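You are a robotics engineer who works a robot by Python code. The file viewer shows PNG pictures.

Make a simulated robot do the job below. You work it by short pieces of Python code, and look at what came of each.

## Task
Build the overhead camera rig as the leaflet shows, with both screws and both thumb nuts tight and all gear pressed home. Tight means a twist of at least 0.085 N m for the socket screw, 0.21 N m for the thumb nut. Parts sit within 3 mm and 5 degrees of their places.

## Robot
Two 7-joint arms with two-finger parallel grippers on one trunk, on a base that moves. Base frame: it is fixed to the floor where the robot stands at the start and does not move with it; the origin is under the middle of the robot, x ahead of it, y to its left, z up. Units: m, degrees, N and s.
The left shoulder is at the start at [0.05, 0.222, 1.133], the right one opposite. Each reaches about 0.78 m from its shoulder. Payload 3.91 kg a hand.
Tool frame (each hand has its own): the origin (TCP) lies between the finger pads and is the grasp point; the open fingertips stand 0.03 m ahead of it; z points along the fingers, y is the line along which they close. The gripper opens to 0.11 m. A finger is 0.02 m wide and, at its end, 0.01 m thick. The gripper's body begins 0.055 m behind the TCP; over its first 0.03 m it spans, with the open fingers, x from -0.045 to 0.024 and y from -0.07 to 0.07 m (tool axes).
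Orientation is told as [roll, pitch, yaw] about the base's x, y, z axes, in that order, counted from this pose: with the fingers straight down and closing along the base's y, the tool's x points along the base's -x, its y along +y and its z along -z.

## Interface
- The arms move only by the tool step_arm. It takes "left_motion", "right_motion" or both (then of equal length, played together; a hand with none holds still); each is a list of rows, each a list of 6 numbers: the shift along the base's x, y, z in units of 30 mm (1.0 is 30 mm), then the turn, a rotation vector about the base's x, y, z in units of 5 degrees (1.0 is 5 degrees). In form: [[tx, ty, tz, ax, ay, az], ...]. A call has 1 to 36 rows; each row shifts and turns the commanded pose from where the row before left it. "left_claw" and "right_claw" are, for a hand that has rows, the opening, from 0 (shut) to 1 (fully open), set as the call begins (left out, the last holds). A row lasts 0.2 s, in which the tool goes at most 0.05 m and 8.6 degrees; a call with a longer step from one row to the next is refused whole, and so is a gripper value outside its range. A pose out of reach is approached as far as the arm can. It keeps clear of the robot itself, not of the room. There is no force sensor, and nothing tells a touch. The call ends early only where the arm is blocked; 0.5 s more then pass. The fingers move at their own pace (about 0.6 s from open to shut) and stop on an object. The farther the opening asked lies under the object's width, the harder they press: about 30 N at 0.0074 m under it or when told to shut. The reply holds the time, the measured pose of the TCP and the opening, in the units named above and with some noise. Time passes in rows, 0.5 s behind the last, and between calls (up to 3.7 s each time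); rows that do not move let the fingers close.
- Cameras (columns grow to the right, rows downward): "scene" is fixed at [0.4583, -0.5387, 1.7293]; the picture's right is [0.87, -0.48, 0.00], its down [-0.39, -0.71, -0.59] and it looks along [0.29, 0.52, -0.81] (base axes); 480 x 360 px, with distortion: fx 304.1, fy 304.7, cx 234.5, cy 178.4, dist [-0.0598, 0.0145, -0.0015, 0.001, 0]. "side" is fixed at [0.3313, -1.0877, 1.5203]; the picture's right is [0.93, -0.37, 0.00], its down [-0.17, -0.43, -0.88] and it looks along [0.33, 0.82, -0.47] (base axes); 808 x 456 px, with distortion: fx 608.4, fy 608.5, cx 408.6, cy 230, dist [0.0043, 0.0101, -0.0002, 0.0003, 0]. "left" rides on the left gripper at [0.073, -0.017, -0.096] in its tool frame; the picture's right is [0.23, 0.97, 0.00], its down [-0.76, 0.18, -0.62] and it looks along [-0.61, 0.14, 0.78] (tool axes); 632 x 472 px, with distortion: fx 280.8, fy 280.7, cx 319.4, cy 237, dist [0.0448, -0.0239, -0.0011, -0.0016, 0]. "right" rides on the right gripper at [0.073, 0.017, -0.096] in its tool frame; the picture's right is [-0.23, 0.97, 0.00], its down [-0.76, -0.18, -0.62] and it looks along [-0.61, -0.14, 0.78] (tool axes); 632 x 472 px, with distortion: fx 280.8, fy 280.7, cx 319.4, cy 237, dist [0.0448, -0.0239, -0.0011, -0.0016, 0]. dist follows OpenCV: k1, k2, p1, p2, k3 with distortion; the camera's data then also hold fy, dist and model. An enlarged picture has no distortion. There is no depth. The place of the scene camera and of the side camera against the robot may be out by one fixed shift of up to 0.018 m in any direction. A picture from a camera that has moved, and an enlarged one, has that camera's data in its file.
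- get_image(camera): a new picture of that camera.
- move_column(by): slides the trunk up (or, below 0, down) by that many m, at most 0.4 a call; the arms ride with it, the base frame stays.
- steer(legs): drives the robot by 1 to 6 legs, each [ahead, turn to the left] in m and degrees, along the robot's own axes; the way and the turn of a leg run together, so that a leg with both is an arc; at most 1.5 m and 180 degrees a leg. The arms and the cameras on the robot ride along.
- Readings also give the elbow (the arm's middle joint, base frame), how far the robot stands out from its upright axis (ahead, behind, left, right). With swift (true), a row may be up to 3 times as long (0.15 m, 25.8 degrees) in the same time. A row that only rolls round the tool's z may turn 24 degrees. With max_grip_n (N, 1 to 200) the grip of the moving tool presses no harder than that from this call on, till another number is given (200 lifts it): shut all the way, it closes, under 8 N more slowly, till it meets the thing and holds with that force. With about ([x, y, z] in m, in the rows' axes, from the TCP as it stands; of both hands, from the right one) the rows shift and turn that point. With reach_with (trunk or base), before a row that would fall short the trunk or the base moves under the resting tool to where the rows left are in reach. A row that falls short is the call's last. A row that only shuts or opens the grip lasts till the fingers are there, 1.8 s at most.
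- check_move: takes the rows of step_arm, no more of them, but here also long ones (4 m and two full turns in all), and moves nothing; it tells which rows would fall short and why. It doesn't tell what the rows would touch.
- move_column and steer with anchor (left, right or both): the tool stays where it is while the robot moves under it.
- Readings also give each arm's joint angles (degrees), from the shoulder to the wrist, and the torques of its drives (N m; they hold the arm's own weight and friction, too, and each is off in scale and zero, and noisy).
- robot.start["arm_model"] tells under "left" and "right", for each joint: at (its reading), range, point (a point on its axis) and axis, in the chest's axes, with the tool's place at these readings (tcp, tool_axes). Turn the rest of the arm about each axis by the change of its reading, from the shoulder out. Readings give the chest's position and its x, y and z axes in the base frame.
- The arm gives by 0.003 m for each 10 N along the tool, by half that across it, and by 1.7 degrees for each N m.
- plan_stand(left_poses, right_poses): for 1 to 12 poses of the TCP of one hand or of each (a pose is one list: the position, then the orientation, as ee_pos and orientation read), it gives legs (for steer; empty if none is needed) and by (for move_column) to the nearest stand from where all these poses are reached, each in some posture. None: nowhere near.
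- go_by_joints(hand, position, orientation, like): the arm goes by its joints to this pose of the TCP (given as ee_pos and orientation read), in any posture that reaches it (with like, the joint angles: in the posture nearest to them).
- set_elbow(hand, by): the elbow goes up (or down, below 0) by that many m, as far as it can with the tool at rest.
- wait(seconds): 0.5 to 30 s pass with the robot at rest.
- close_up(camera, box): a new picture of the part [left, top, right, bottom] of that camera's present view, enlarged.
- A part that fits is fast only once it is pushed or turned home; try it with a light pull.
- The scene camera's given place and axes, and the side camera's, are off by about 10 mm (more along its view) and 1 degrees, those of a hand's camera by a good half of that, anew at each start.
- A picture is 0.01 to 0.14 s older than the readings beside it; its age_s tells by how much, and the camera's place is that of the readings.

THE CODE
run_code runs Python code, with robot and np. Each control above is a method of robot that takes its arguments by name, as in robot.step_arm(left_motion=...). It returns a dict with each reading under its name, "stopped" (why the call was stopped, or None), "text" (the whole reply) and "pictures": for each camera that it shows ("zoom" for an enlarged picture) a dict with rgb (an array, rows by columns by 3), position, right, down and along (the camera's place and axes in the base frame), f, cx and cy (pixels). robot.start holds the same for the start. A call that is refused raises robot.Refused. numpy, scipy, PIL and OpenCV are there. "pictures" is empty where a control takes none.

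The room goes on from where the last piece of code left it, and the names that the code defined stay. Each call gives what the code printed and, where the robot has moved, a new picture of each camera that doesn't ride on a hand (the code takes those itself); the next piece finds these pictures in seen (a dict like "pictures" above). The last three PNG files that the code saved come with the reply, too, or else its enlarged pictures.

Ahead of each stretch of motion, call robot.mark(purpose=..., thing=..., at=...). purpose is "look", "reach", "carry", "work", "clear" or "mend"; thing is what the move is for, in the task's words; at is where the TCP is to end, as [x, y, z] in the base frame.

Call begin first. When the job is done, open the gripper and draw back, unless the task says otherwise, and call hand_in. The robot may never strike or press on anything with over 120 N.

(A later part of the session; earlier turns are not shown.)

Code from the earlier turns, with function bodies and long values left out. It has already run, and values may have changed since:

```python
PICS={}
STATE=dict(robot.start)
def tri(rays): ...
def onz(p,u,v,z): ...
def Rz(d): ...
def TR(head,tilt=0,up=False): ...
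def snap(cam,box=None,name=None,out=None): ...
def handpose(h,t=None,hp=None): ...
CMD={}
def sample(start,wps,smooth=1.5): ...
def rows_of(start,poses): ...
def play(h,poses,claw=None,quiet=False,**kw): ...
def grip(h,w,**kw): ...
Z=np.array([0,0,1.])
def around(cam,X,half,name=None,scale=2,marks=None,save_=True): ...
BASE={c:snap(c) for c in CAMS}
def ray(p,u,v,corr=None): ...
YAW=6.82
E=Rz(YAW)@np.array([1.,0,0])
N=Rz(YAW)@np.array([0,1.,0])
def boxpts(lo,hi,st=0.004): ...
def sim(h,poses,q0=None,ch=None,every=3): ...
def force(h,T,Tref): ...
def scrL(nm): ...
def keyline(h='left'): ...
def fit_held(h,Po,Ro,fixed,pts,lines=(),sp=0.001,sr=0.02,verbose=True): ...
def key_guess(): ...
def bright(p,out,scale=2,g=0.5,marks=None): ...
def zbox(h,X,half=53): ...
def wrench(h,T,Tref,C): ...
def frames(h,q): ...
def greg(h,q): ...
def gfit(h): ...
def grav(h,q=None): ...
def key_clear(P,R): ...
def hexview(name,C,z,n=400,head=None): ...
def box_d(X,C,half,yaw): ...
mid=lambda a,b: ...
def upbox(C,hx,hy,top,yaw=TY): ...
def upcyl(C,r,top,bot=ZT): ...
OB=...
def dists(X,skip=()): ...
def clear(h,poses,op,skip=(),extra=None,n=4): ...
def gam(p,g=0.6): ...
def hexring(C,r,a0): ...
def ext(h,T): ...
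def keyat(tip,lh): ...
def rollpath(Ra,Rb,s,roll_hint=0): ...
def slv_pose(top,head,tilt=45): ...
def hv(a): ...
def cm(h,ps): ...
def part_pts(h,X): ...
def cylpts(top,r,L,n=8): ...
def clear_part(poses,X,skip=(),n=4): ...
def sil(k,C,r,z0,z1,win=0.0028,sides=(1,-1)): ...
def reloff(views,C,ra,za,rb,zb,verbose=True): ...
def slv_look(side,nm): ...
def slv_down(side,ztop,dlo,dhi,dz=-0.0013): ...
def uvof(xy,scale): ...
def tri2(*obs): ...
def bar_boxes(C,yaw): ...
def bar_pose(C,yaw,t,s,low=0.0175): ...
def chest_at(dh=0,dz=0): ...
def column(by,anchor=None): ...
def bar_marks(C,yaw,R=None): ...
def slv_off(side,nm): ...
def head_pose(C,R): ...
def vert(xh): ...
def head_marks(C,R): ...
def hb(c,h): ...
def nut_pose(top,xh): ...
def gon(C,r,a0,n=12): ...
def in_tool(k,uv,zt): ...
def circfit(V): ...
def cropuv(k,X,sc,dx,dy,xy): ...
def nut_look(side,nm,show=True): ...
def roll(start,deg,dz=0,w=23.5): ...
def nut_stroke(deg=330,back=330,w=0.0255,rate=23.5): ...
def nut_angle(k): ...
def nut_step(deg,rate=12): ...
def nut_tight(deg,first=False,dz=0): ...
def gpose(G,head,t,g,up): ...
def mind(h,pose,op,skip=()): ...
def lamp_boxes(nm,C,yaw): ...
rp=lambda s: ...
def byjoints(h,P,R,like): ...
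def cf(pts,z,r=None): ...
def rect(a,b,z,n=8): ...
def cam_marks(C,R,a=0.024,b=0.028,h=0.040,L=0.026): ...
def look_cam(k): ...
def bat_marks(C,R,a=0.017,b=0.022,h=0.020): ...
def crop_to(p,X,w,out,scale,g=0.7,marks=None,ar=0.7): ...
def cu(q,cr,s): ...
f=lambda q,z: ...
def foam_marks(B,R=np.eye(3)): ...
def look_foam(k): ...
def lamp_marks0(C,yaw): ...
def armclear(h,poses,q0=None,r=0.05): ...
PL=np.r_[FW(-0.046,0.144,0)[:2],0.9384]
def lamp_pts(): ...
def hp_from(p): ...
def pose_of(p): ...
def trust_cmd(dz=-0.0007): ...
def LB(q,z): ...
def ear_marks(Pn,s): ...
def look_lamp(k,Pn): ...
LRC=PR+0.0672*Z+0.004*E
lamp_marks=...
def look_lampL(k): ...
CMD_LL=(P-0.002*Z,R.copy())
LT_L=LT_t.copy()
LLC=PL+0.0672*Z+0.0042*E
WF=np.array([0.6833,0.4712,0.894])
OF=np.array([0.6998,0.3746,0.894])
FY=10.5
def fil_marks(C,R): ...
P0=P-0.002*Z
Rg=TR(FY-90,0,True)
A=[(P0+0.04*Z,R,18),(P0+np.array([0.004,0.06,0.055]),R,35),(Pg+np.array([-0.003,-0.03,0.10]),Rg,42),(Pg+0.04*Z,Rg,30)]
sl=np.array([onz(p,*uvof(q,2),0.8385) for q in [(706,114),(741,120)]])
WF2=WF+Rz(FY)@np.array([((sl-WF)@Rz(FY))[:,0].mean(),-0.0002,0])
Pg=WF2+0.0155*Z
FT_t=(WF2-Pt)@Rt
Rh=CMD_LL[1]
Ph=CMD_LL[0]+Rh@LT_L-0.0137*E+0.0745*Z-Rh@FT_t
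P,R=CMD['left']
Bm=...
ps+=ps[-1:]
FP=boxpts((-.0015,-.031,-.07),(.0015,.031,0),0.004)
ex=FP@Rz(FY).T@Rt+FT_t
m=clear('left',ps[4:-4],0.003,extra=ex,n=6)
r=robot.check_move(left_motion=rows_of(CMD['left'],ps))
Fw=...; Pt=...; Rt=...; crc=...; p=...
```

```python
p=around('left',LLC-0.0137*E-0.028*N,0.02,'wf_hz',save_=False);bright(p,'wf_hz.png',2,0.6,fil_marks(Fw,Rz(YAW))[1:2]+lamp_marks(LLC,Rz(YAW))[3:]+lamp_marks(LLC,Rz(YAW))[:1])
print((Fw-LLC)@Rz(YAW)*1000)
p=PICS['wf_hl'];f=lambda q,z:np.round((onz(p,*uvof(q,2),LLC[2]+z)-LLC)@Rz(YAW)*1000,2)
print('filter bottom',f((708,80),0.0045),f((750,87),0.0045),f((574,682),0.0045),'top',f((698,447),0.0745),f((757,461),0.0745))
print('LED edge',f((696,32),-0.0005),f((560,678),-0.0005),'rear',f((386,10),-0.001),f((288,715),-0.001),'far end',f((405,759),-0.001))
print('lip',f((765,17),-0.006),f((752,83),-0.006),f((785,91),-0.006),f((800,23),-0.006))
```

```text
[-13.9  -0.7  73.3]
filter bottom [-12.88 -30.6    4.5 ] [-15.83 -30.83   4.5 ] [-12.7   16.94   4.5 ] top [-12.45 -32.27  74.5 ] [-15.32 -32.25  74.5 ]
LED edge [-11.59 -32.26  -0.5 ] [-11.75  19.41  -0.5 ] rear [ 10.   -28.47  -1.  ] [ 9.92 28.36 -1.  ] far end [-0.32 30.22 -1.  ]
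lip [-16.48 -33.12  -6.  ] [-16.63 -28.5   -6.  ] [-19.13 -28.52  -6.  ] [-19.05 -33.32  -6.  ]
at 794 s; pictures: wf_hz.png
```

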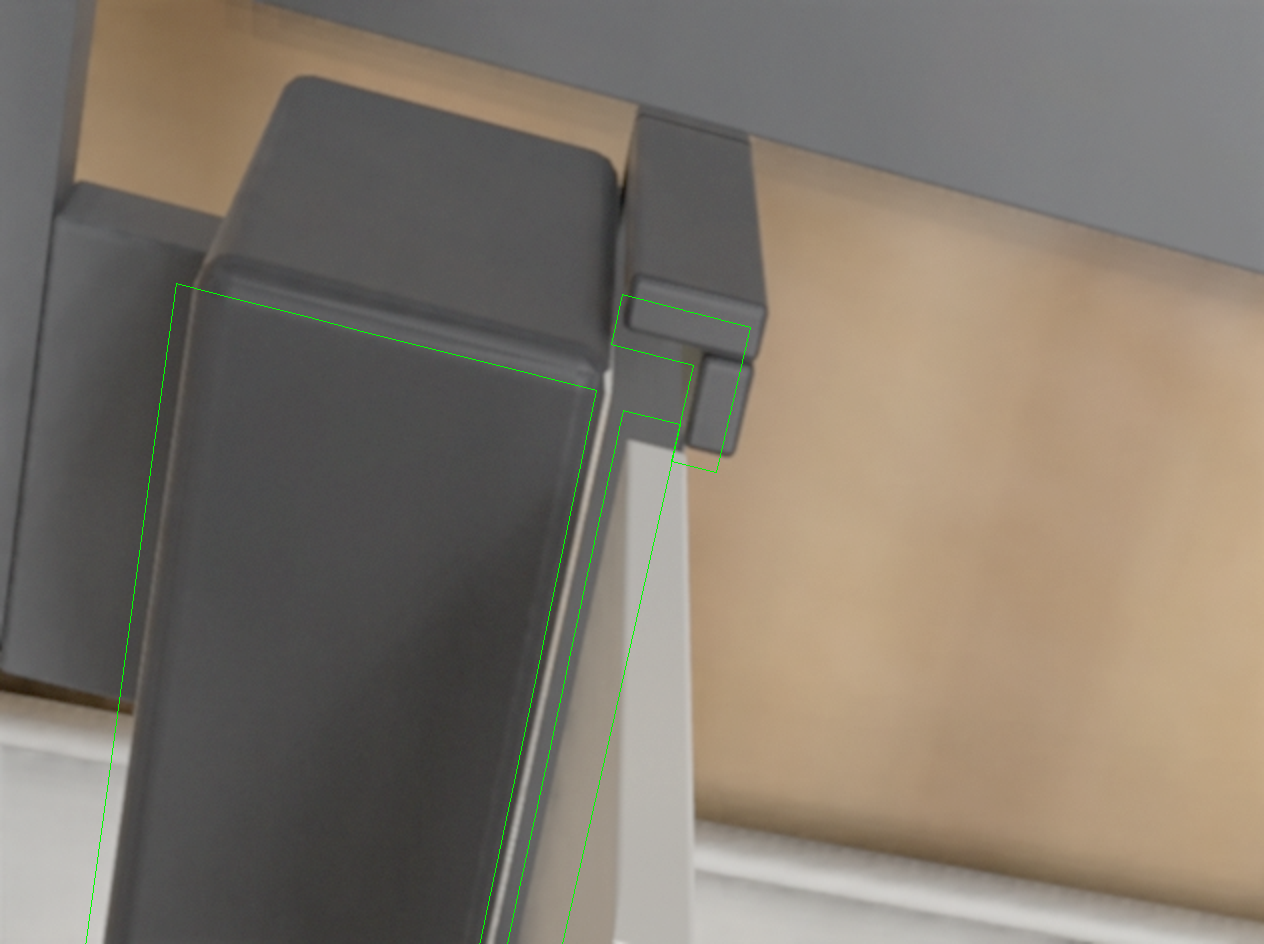

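```python
g=lambda X:np.round((X-LLC)@Rz(YAW)*1000,2)
def t2(*o):
    rs=[ray(PICS[k],*u) for k,u in o];X=tri(rs);return g(X),round(max(np.linalg.norm(np.cross(X-o_,d)) for o_,d in rs)*1000,2)
print('near bottom rear',t2(('wf_hz',uvof((629,439),2)),('wf_hc',cu((803,752),crc,8))))
print('near top rear',t2(('wf_hl',uvof((698,447),2)),('wf_hc',cu((657,50),crc,8))), t2(('wf_hl',uvof((698,447),2)),('wf_hs',uvof((798,256),2))))
print('LED near top',t2(('wf_hz',uvof((610,371),2)),('wf_hc',cu((836,848),crc,8))))
def on_E(k,u,e):
    o,d=ray(PICS[k],*u);return g(o+d*((LLC+e*E-o)@E)/(d@E))
print('far bottom front',on_E('wf_hc',cu((345,292),crc,8),-0.0155),'near bottom front',on_E('wf_hc',cu((768,772),crc,8),-0.0155),'near top front',on_E('wf_hc',cu((620,72),crc,8),-0.0155))
p=PICS['wf_hz'];f=lambda q,z:g(onz(p,*uvof(q,2),LLC[2]+z))
print('wall inner',f((627,328),-0.006),f((757,360),-0.006),'outer',f((637,274),-0.006))
for z in (0.0033,0.006,0.009): print(z,f((629,439),z))
```

```text
near bottom rear (array([-12.43, -32.43,  10.95]), np.float64(0.18))
near top rear (array([-12.36, -32.7 ,  75.59]), np.float64(0.0)) (array([-12.38, -32.05,  73.74]), np.float64(0.15))
LED near top (array([-11.42, -32.89,   1.35]), np.float64(0.03))
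far bottom front [-15.5   30.13   9.73] near bottom front [-15.5  -33.35  11.44] near top front [-15.5  -33.29  75.69]
wall inner [-12.11 -33.46  -6.  ] [-19.22 -33.54  -6.  ] outer [-12.03 -36.15  -6.  ]
0.0033 [-12.99 -30.41   3.3 ]
0.006 [-12.85 -31.09   6.  ]
0.009 [-12.69 -31.84   9.  ]
at 794 s; pictures: none, as the robot has not moved
```

```python
def on_plane(k,u,C,n,off):
    o,d=ray(PICS[k],*u);X=o+d*((C+off*n-o)@n)/(d@n);return np.round((X-C)@Rz(YAW)*1000,2)
cr=(274,125,534,411)
for nm,q in [('rail top near corner',(540,445)),('ledge top near corner',(547,893)),('ledge bottom',(549,935))]: print(nm,on_plane('lB_s4',cu(q,cr,4),LRC,N,-0.035))
for nm,q in [('body top near rear',(832,292)),('body top near front',(612,348)),('body bottom rear',(838,836))]: print(nm,on_plane('lB_s4',cu(q,cr,4),LRC,N,-0.0315))
for nm,q in [('LED top',(607,348)),('LED top2',(483,238)),('LED bottom',(505,752)),('LED bottom far',(297,567))]: print(nm,on_plane('lB_s4',cu(q,cr,4),LRC,E,-0.012))
print('tip',on_plane('wf_hc',cu((415,95),crc,8),LLC,N,-0.0105),on_plane('wf_hc',cu((490,55),crc,8),LLC,N,-0.0105))
p=around('side',LRC-0.03*Z,0.04,'lR_s2',save_=False);crop_to(p,LRC-0.03*Z,100,'a.png',5,0.5,ar=1.1)
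```

```text
rail top near corner [-19.15 -35.    -5.93]
ledge top near corner [-19.33 -35.   -47.48]
ledge bottom [-19.23 -35.   -51.48]
body top near rear [  9.58 -31.5   -0.03]
body top near front [-10.73 -31.5   -0.53]
body bottom rear [  9.66 -31.5  -50.96]
LED top [-12.   -33.16   0.47]
LED top2 [-12.    -9.95   0.68]
LED bottom [-12.   -12.05 -46.6 ]
LED bottom far [-12.    29.14 -47.42]
tip [-21.72 -10.5   60.61] [-15.77 -10.5   61.13]
a.png (303, 119, 503, 339)
at 794 s; pictures: a.png
```

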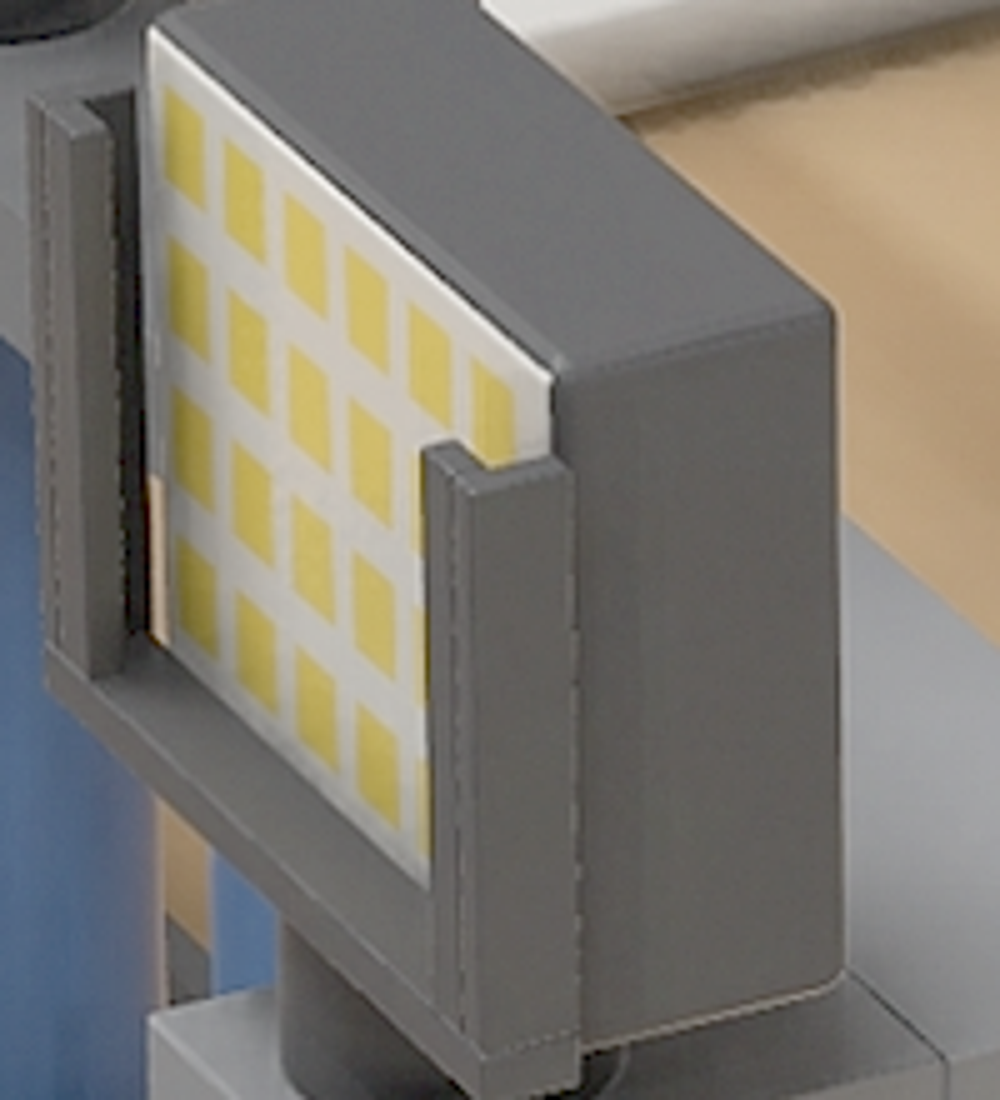

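```python
E0=ext('left',STATE['left_joint torques'])
P,R=CMD['left'];P1=P+0.00005*E
ps=sample(CMD['left'],[(P1-0.006*Z,R,4),(P1-0.020*Z,R,3.5)])
play('left',ps)
F=force('left',ext('left',STATE['left_joint torques']),E0)
trust_cmd();BASE['left']=snap('left')
p=around('left',LLC-0.0137*E-0.028*N,0.02,'wf_hz2',save_=False);bright(p,'wf_hz2.png',2,0.6)
p=around('scene',LLC+0.02*Z,0.04,'wf_hc2',save_=False);crc=crop_to(p,LLC-0.0137*E+0.01*Z,70,'wf_hc2.png',7,0.7,ar=0.9)
```

```text
t796.2 n8 left [0.6506, 0.2494, 1.0737] res [ 0.1 -0.5 -0.7] [0.2  0.02 0.18] op 1.9 q [50, 130, -51, 108, -65, 89, -50] tq [0.51, 6.41, 4.65, -2.02, -0.02, -0.08, -0.04] elb [0.4  0.39 1.26] cz 1.1373
force of the hand [0.1 0.1 0.5]
wf_hc2.png (151, 137, 291, 263)
at 796 s; pictures: scene, side, wf_hz2.png, wf_hc2.png
```

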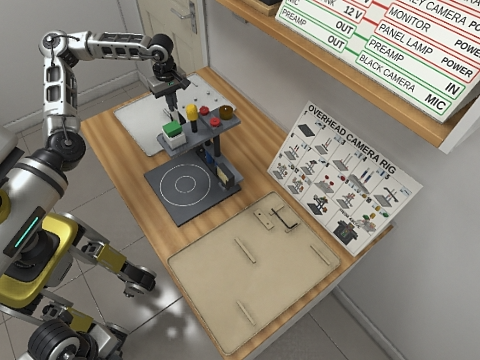

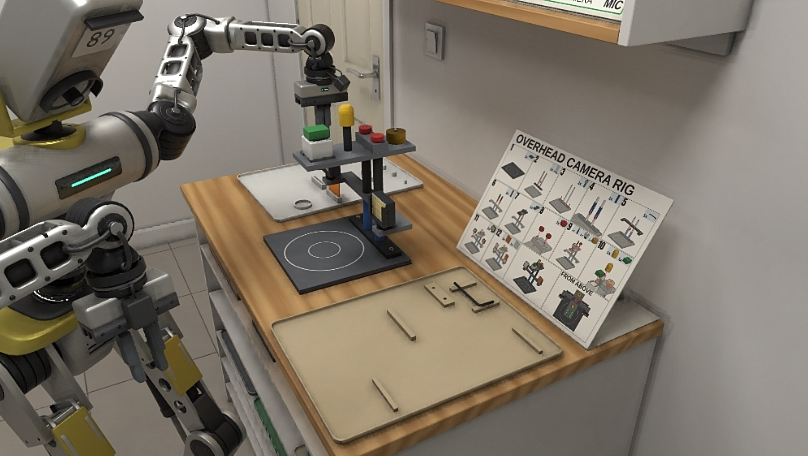

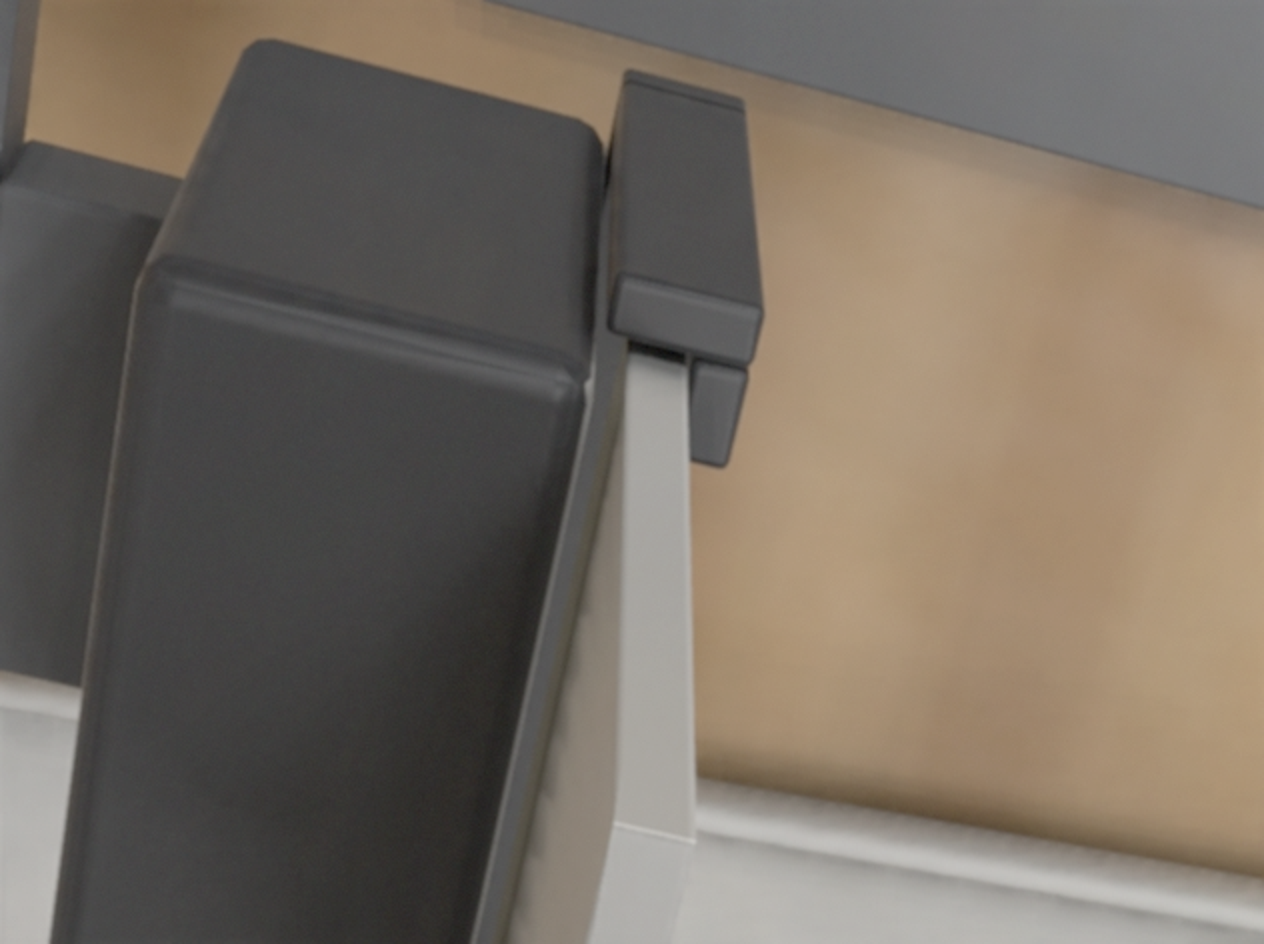

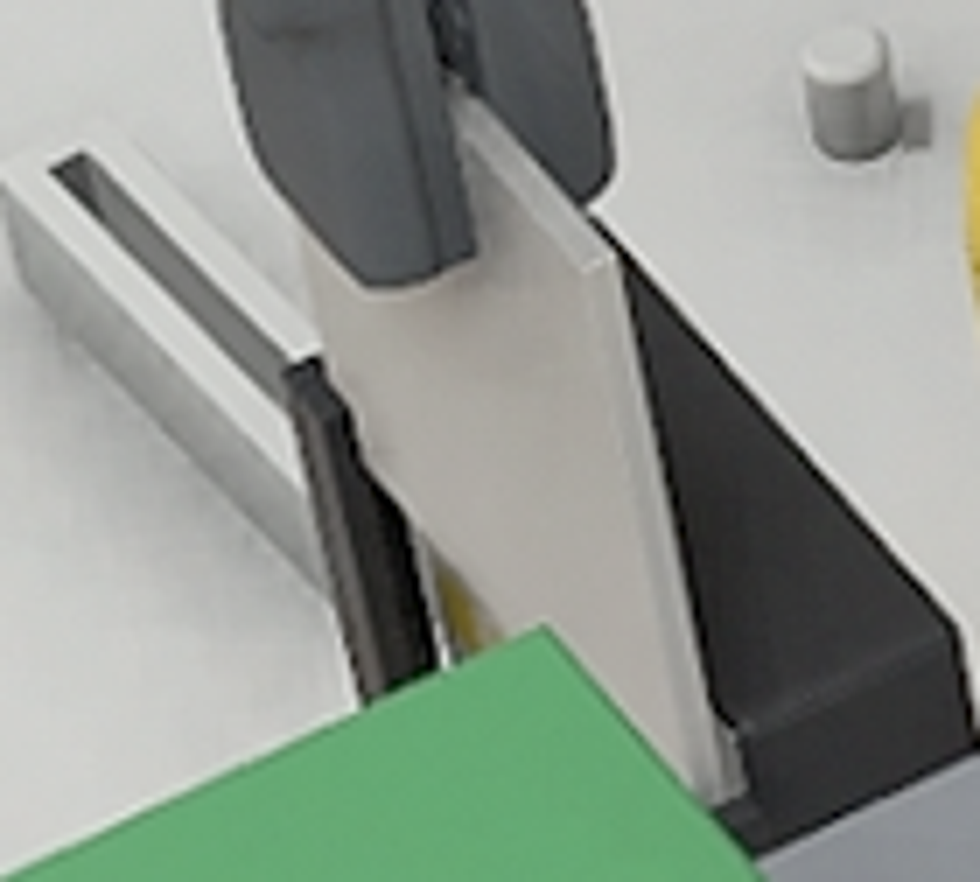

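```python
P,R=CMD['left']
robot.mark(purpose="work", thing="white filter", at=[float(x) for x in P-0.037*Z])
play('left',sample(CMD['left'],[(P-0.033*Z,R,7),(P-0.0425*Z,R,2.5)]))
F=force('left',ext('left',STATE['left_joint torques']),E0)
def look_wf(k):
    p=around('scene',LLC+0.02*Z,0.04,k+'c',save_=False);crop_to(p,LLC-0.0137*E+0.005*Z,60,k+'c.png',7,0.7,ar=0.9)
    p=around('side',PL+0.03*Z,0.05,k,save_=False);crop_to(p,PL+0.022*Z-0.005*E,60,k+'.png',8,0.5,ar=0.6)
look_wf('wf_s4')
trust_cmd();BASE['left']=snap('left')
p=around('left',LLC-0.0137*E-0.012*N+0.005*Z,0.03,'wf_hz4',save_=False);bright(p,'wf_hz4.png',1.5,0.6)
```

```text
t798.5 n11 left [0.6495, 0.2496, 1.0397] res [-1.  -0.3  7.8] [ 0.16 -0.48  0.18] op 1.9 q [52, 129, -57, 110, -69, 84, -49] tq [-3.11, 2.61, 0.02, 0.41, 0.09, -0.24, 0.07] elb [0.4  0.4  1.25] cz 1.1385
force of the hand [  0.3  -0.6 -18. ]
wf_s4c.png (162, 152, 282, 260)
wf_s4.png (333, 213, 453, 285)
at 799 s; pictures: scene, side, wf_s4c.png, wf_s4.png, wf_hz4.png
```

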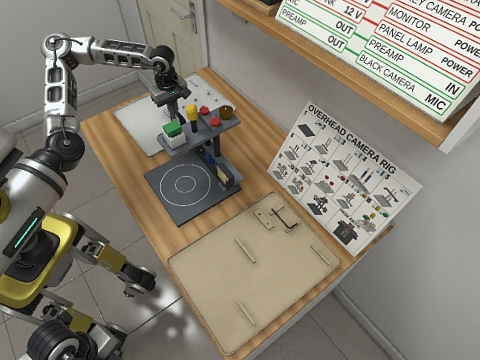

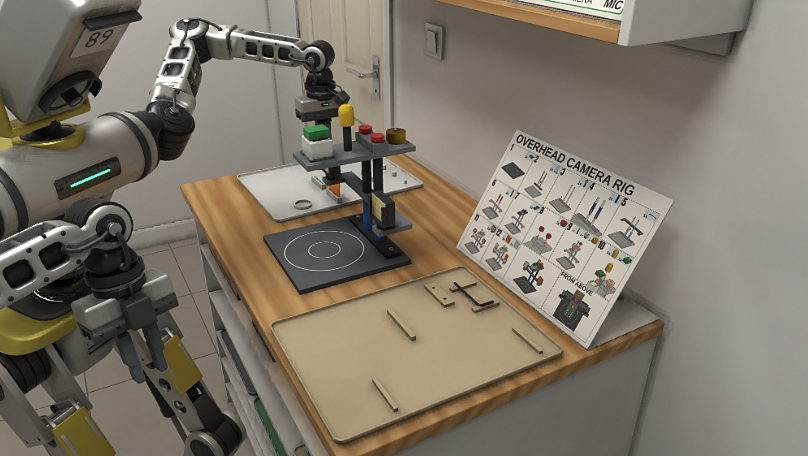

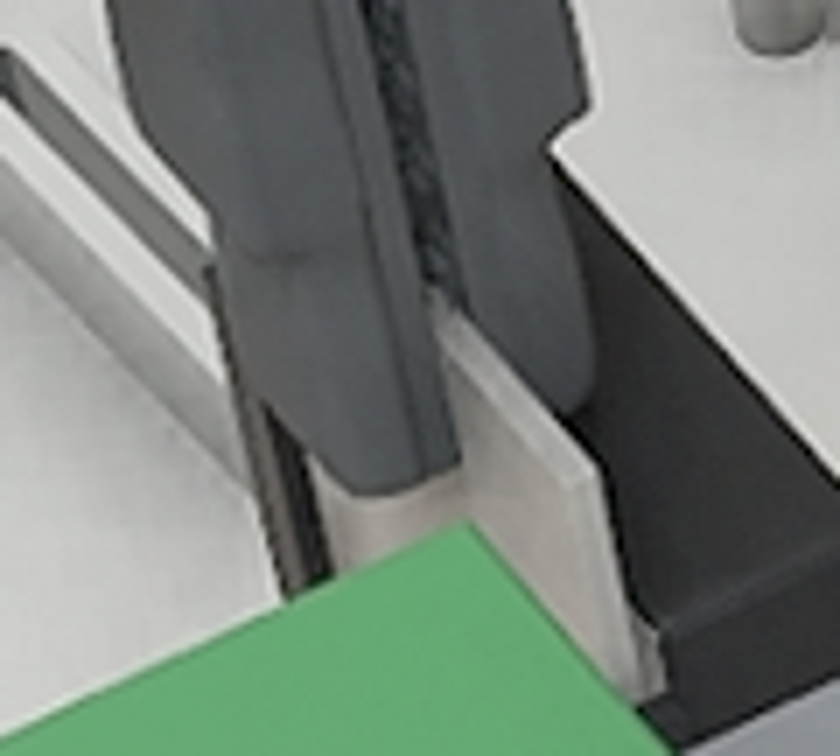

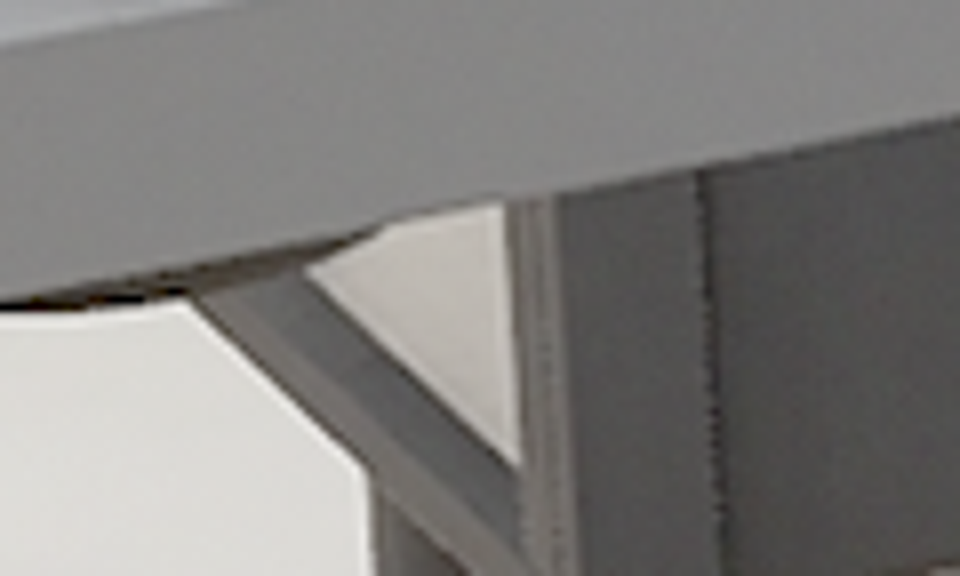

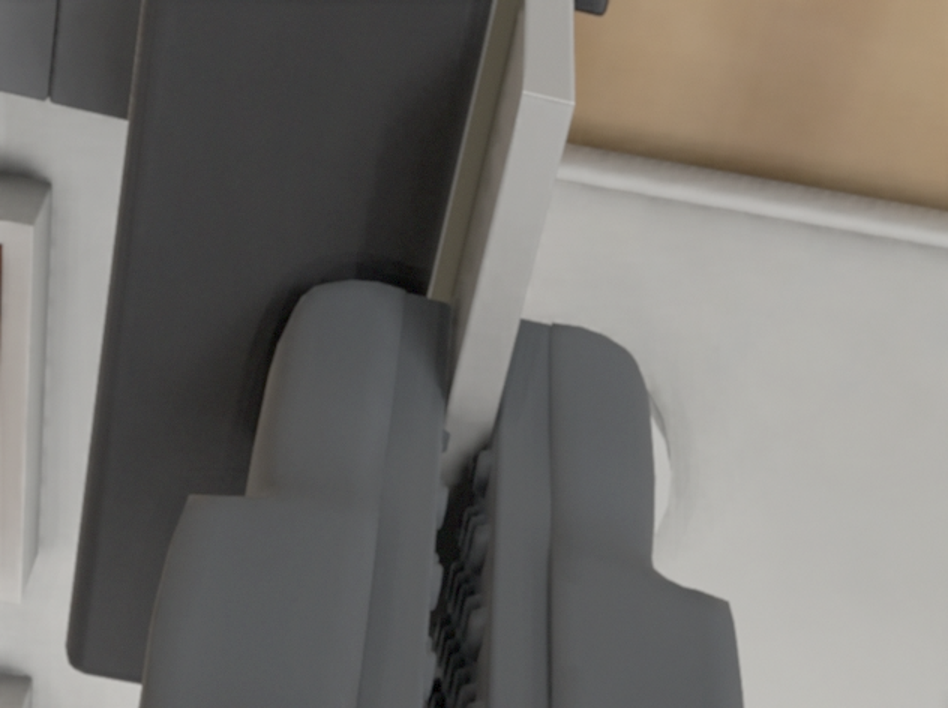

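```python
cr=(333,213,453,285)
for q in [(310,272),(518,466)]: print('filter bottom',on_plane('wf_s4',cu(q,cr,8),LLC,E,-0.0157))
for q in [(240,305),(470,520)]: print('ledge top front',on_plane('wf_s4',cu(q,cr,8),LLC,E,-0.0192))
for q in [(190,300),(365,468)]: print('ledge bottom front',on_plane('wf_s4',cu(q,cr,8),LLC,E,-0.0192))
cr2=(162,152,282,260)
print('filter top',on_plane('wf_s4c',cu((578,482),cr2,7),LLC,E,-0.0157),'tip',on_plane('wf_s4c',cu((460,463),cr2,7),LLC,N,-0.0105),'LED top',on_plane('wf_s4c',cu((656,636),cr2,7),LLC,E,-0.0117))
crop_to(PICS['wf_s4'],PL+0.022*Z-0.005*E,30,'a.png',16,0.4,ar=0.7)
```

```text
filter bottom [-15.7    8.25 -45.82]
filter bottom [-15.7  -20.03 -45.81]
ledge top front [-19.2    9.19 -47.28]
ledge top front [-19.2 -22.2 -47.2]
ledge bottom front [-19.2   16.6  -49.75]
ledge bottom front [-19.2   -7.54 -49.91]
filter top [-15.7  -34.23  21.94] tip [-16.3  -10.5    6.09] LED top [-11.7  -33.89   2.42]
a.png (363, 228, 423, 270)
at 799 s; pictures: a.png
```

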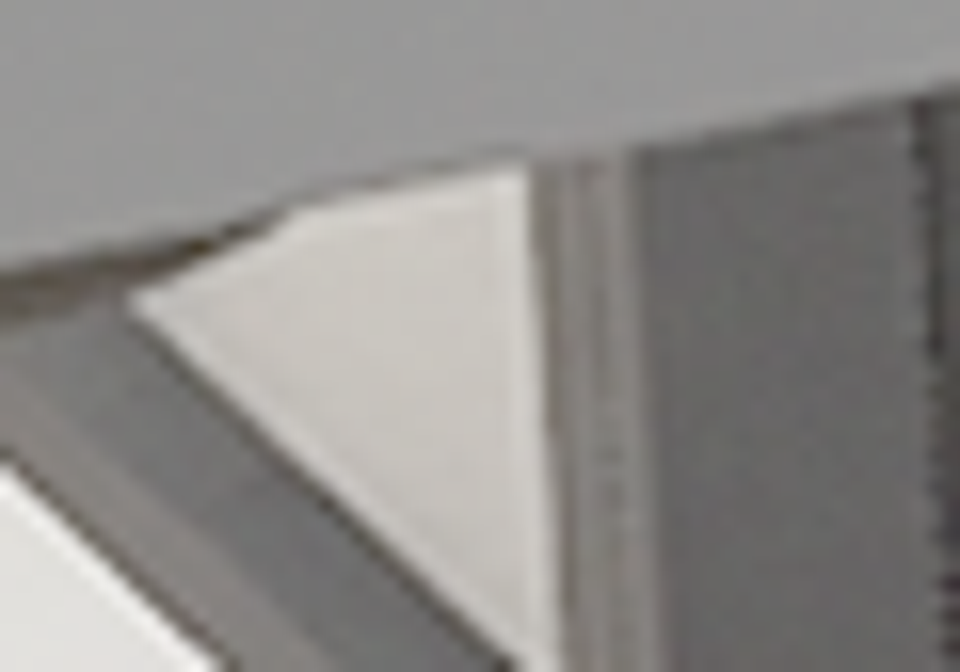

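```python
P,R=CMD['left']
play('left',[(P+d*Z,R) for d in (0.004,0.0075,0.0098)])
force('left',ext('left',STATE['left_joint torques']),E0)
look_wf('wf_s5')
```

```text
t799.5 n3 left [0.6518, 0.249, 1.0418] res [ 1.3 -0.9  0.1] [0.2  0.02 0.18] op 1.9 q [52, 128, -57, 110, -68, 84, -49] tq [0.54, 6.7, 4.89, -1.6, 0.06, 0.0, -0.03] elb [0.4  0.4  1.25] cz 1.1387
force of the hand [-0.7 -0.   1.4]
wf_s5c.png (162, 152, 282, 260)
wf_s5.png (333, 213, 453, 285)
at 800 s; pictures: scene, side, wf_s5c.png, wf_s5.png
```

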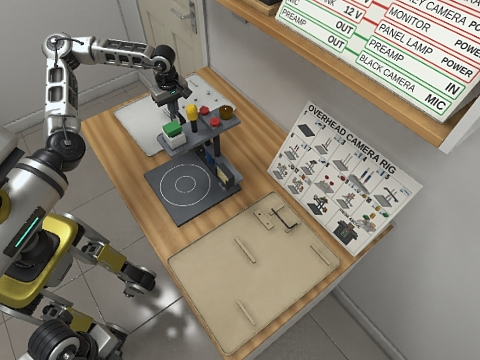

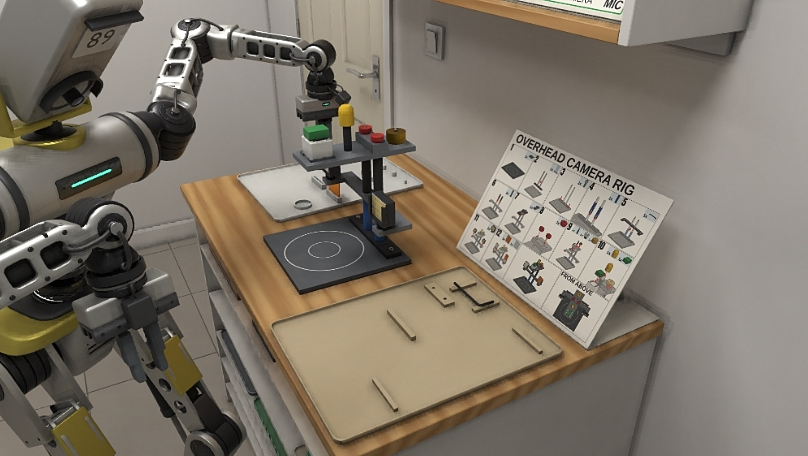

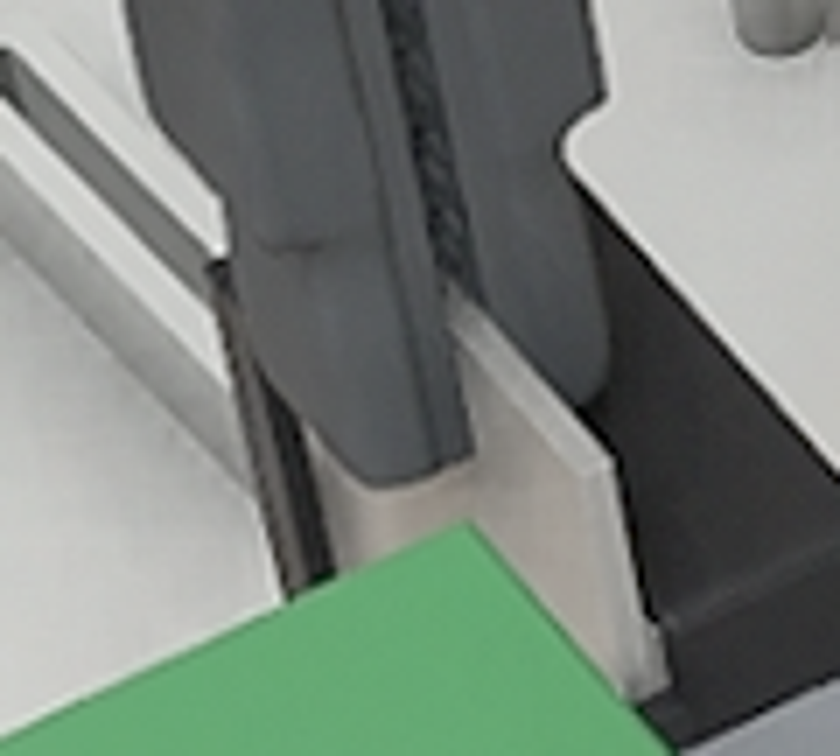

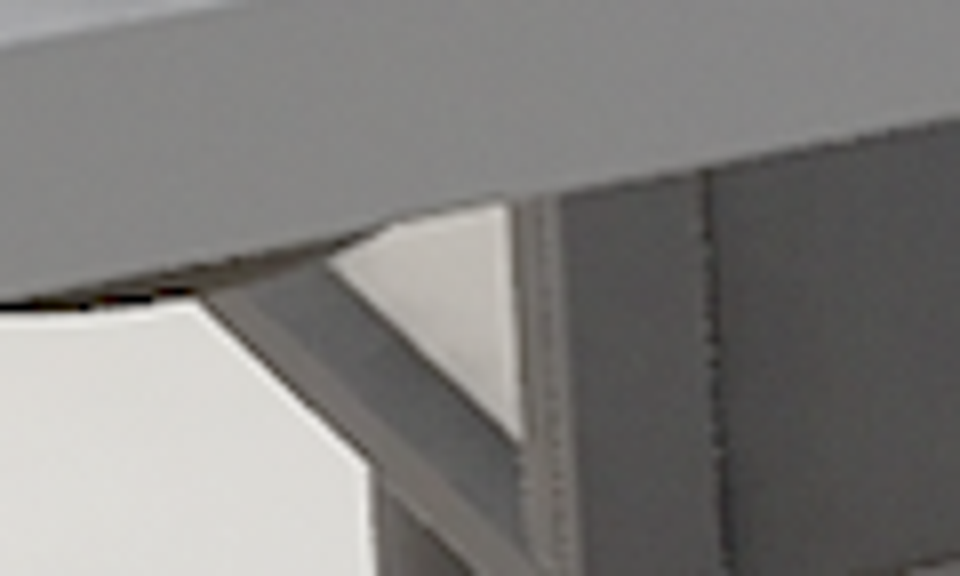

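```python
P,R=CMD['left'];P0=P-0.0022*Z
robot.mark(purpose="carry", thing="white filter", at=[float(x) for x in P0])
play('left',[(P0,R)])
force('left',ext('left',STATE['left_joint torques']),E0)
OB['wfil']=('b',LLC-0.014*E-0.014*Z,np.array([0.0025,0.031,0.033]),YAW)
Rg=TR(FY-90,0,True);OF2=OF+Rz(FY)@np.array([-0.004,0,0]);Pg=OF2+0.0155*Z
A=[(P0+0.03*Z,R,16),(P0+np.array([0.012,0.075,0.03]),R,32),(Pg+np.array([-0.004,0.0,0.11]),Rg,38),(Pg+0.04*Z,Rg,30)]
ps=sample((P0,R),A);ps+=ps[-1:]
sim('left',ps,every=5);m=clear('left',ps[2:],0.02,n=6);clear('left',[(Pg,Rg)],0.02,n=6)
r=robot.check_move(left_motion=rows_of(CMD['left'],ps));print(r['text'],len(ps))
```

```text
t800.0 n1 left [0.6518, 0.2488, 1.0403] res [ 1.3 -1.1  0.8] [ 0.01 -0.1  -0.02] op 1.9 q [52, 129, -57, 110, -68, 84, -49] tq [-0.09, 6.2, 3.54, -1.21, -0.05, 0.1, 0.03] elb [0.4  0.4  1.25] cz 1.1389
force of the hand [-0.8  0.7 -2.8]
0 [ 52. 129. -56. 110. -68.  85. -49.] err 0.0 elb [0.4  0.39 1.25] wr [0.65 0.25 1.23]
5 [ 55. 131. -63.  95. -68.  88. -66.] err 0.0 elb [0.39 0.4  1.25] wr [0.67 0.34 1.25]
10 [ 59. 123. -82.  87. -72.  73. -70.] err 0.0 elb [0.42 0.4  1.22] wr [0.7  0.37 1.14]
11 [ 59. 123. -82.  87. -72.  73. -70.] err 0.0 elb [0.42 0.4  1.22] wr [0.7  0.37 1.14]
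clear: wfil 13.4@0, orange 25.7@8, lampL 31.5@0, foam 35.2@0, lampLr 37.5@0, mic 48.5@0
clear: orange 3.5@0, ohold 41.5@0, lampL 43.4@0, lampLr 55.7@0, table 56.0@0, wfil 58.8@0
every row is in reach 12
at 800 s; pictures: scene, side
```

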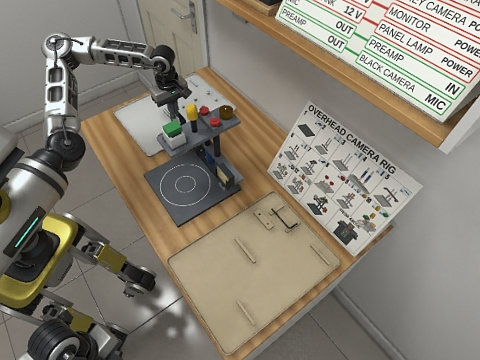

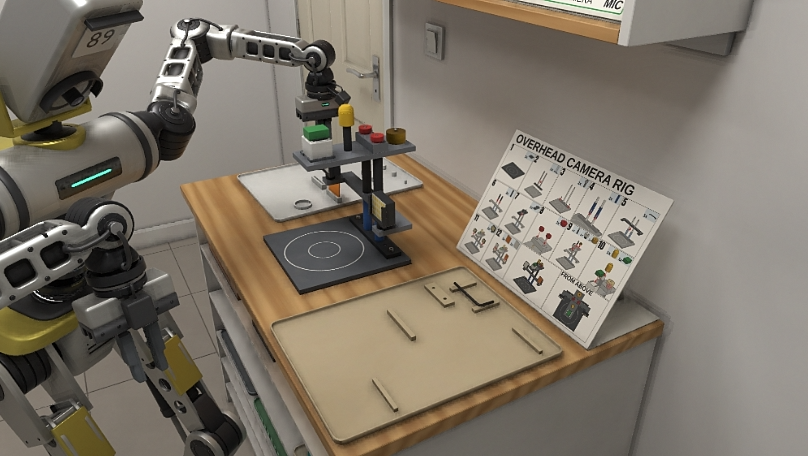

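```python
robot.mark(purpose="clear", thing="white filter", at=[float(x) for x in P0+0.03*Z])
grip('left',0.02)
robot.mark(purpose="reach", thing="orange filter", at=[float(x) for x in Pg])
play('left',ps)
trust_cmd();BASE['left']=snap('left',name='of_p')
p=around('left',OF-0.015*Z,0.075,'of_l2',save_=False);bright(p,'of_l2.png',2,1.0,fil_marks(OF,Rz(FY))[:1])
look_wf('wf_s6')
```

```text
t800.6 n1 left [0.6501, 0.2504, 1.037] res [-0.4  0.5 -2.5] [-0.2  -0.02 -0.02] op 19.7 q [52, 129, -58, 110, -68, 84, -49] tq [0.24, 5.77, 4.71, -1.94, 0.06, -0.03, -0.03] elb [0.4  0.4  1.25] cz 1.1388
t803.2 n12 left [0.6951, 0.3741, 0.9462] res [-0.8  0.2 -3.3] [-0.02  0.1   0.2 ] op 19.7 q [59, 123, -82, 87, -72, 73, -70] tq [-0.81, 6.45, 4.9, -1.35, -0.04, -0.08, 0.04] elb [0.42 0.4  1.22] cz 1.1388
wf_s6c.png (162, 152, 282, 260)
wf_s6.png (333, 213, 453, 285)
at 803 s; pictures: scene, side, of_l2.png, wf_s6c.png, wf_s6.png
```

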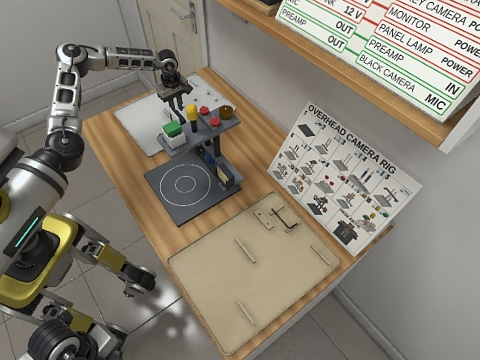

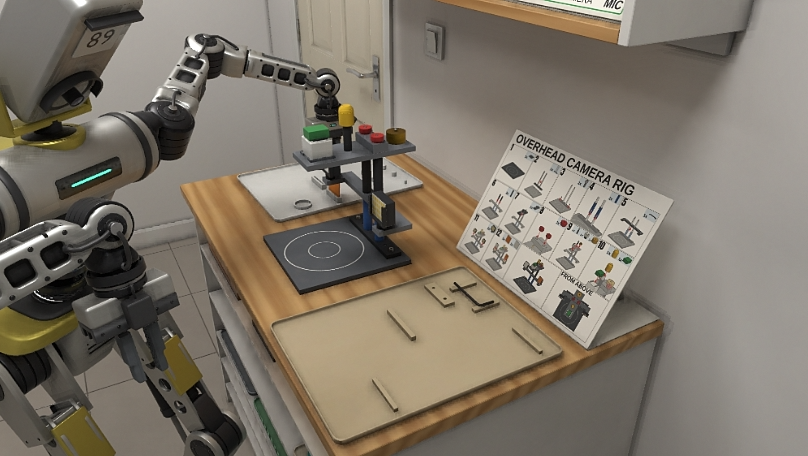

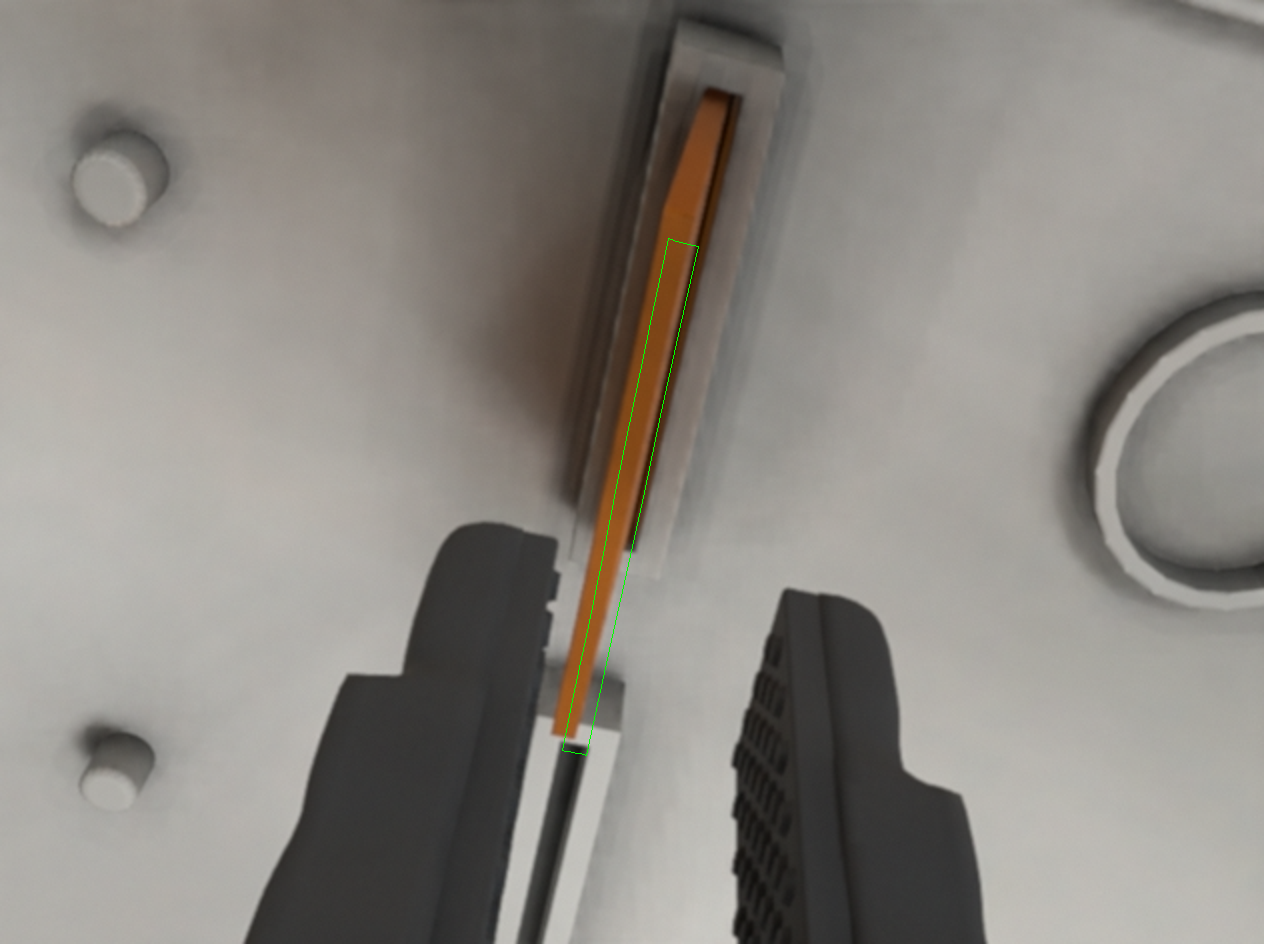

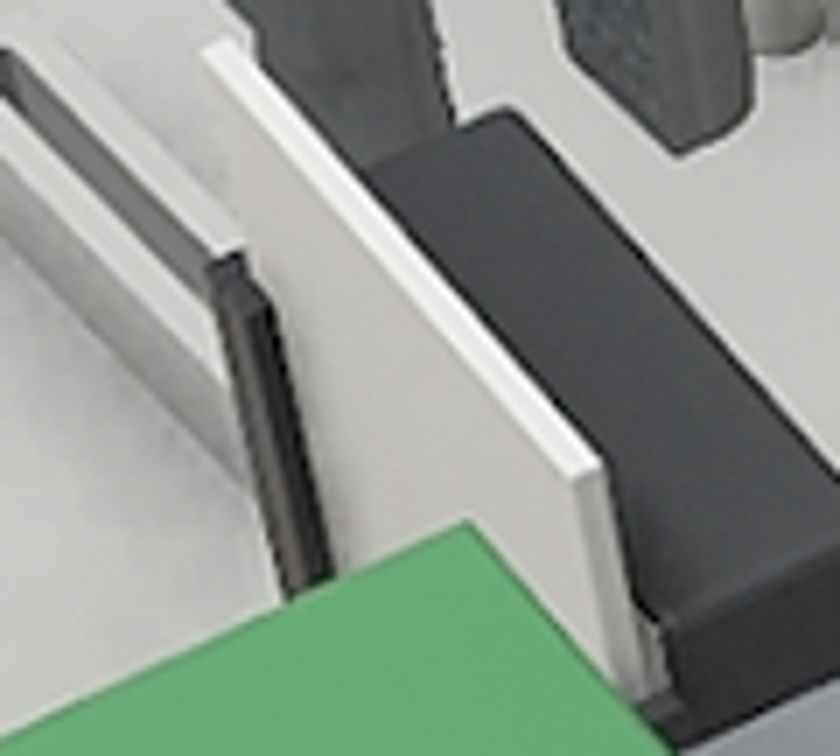

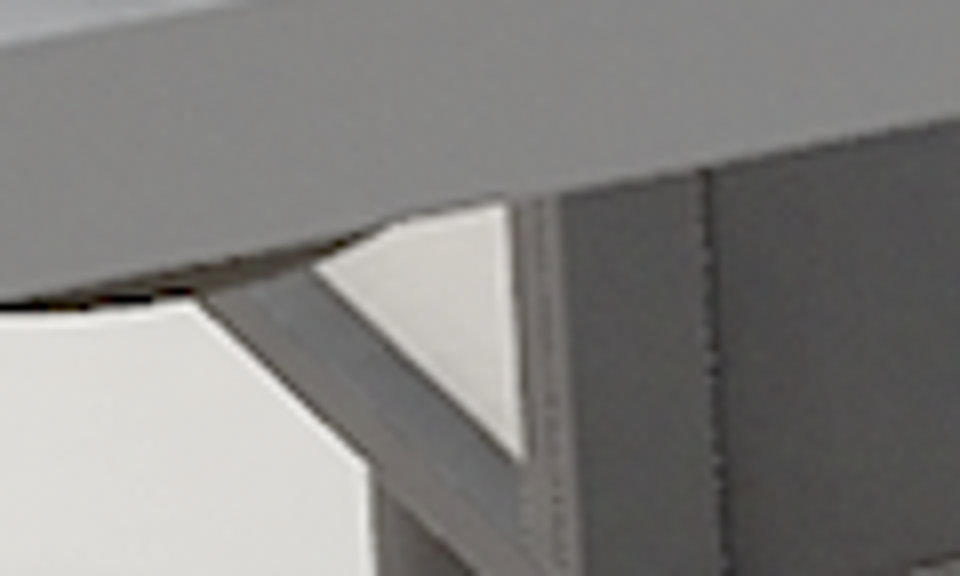

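```python
p=PICS['of_l2']
sl=np.array([onz(p,*uvof(q,2),0.8385) for q in [(706,89),(742,96)]]);tp=np.array([onz(p,*uvof(q,2),0.894) for q in [(664,213),(694,220),(575,738),(552,733)]])
print((sl-OF)@Rz(FY)*1000,(tp-OF)@Rz(FY)*1000)
OF2=OF+Rz(FY)@np.array([((sl-OF)@Rz(FY))[:,0].mean()+0.0003,((tp-OF)@Rz(FY))[:,1].mean(),0]);Pg=OF2+0.0158*Z
print((Pg-CMD['left'][0])@Rz(FY)*1000)
play('left',sample(CMD['left'],[(Pg+0.015*Z,Rg,15),(Pg,Rg,8)]))
grip('left',0.0,max_grip_n=200)
trust_cmd();BASE['left']=snap('left')
def fil_marks(C,R):
    m=[rect(0.0015,0.031,0),rect(0.0015,0.031,-0.0645)]+[np.array([(sx*.0015,sy*.031,0),(sx*.0015,sy*.031,-.0645)]) for sx in(1,-1) for sy in(1,-1)]
    return [x@R.T+C for x in m]
p=around('left',OF2-0.02*Z,0.075,'of_l3',save_=False);bright(p,'of_l3.png',2,1.0,fil_marks(OF2,Rz(FY)))
```

```text
[[ -1.1519 -33.6308 -55.5   ]
 [ -5.7331 -33.9013 -55.5   ]] [[  2.3916 -33.2697   0.    ]
 [ -0.5673 -33.3102   0.    ]
 [  0.3267  28.8541   0.    ]
 [  3.16    28.7783   0.    ]]
[  0.8575  -2.2369 -39.7   ]
t804.8 n6 left [0.6983, 0.3717, 0.9083] res [ 1.2 -0.1 -1.5] [-0.12  0.08  0.2 ] op 19.7 q [59, 120, -88, 87, -72, 66, -69] tq [-0.75, 6.18, 4.57, -1.76, 0.03, -0.05, -0.02] elb [0.43 0.4  1.21] cz 1.1388
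t805.4 n1 left [0.6983, 0.3717, 0.9083] res [ 1.2 -0.1 -1.5] [-0.12  0.08  0.2 ] op 2.0 q [59, 120, -88, 87, -72, 66, -69] tq [-0.68, 6.28, 4.61, -1.55, 0.03, 0.01, 0.0] elb [0.43 0.4  1.21] cz 1.1388
at 805 s; pictures: scene, side, of_l3.png
```

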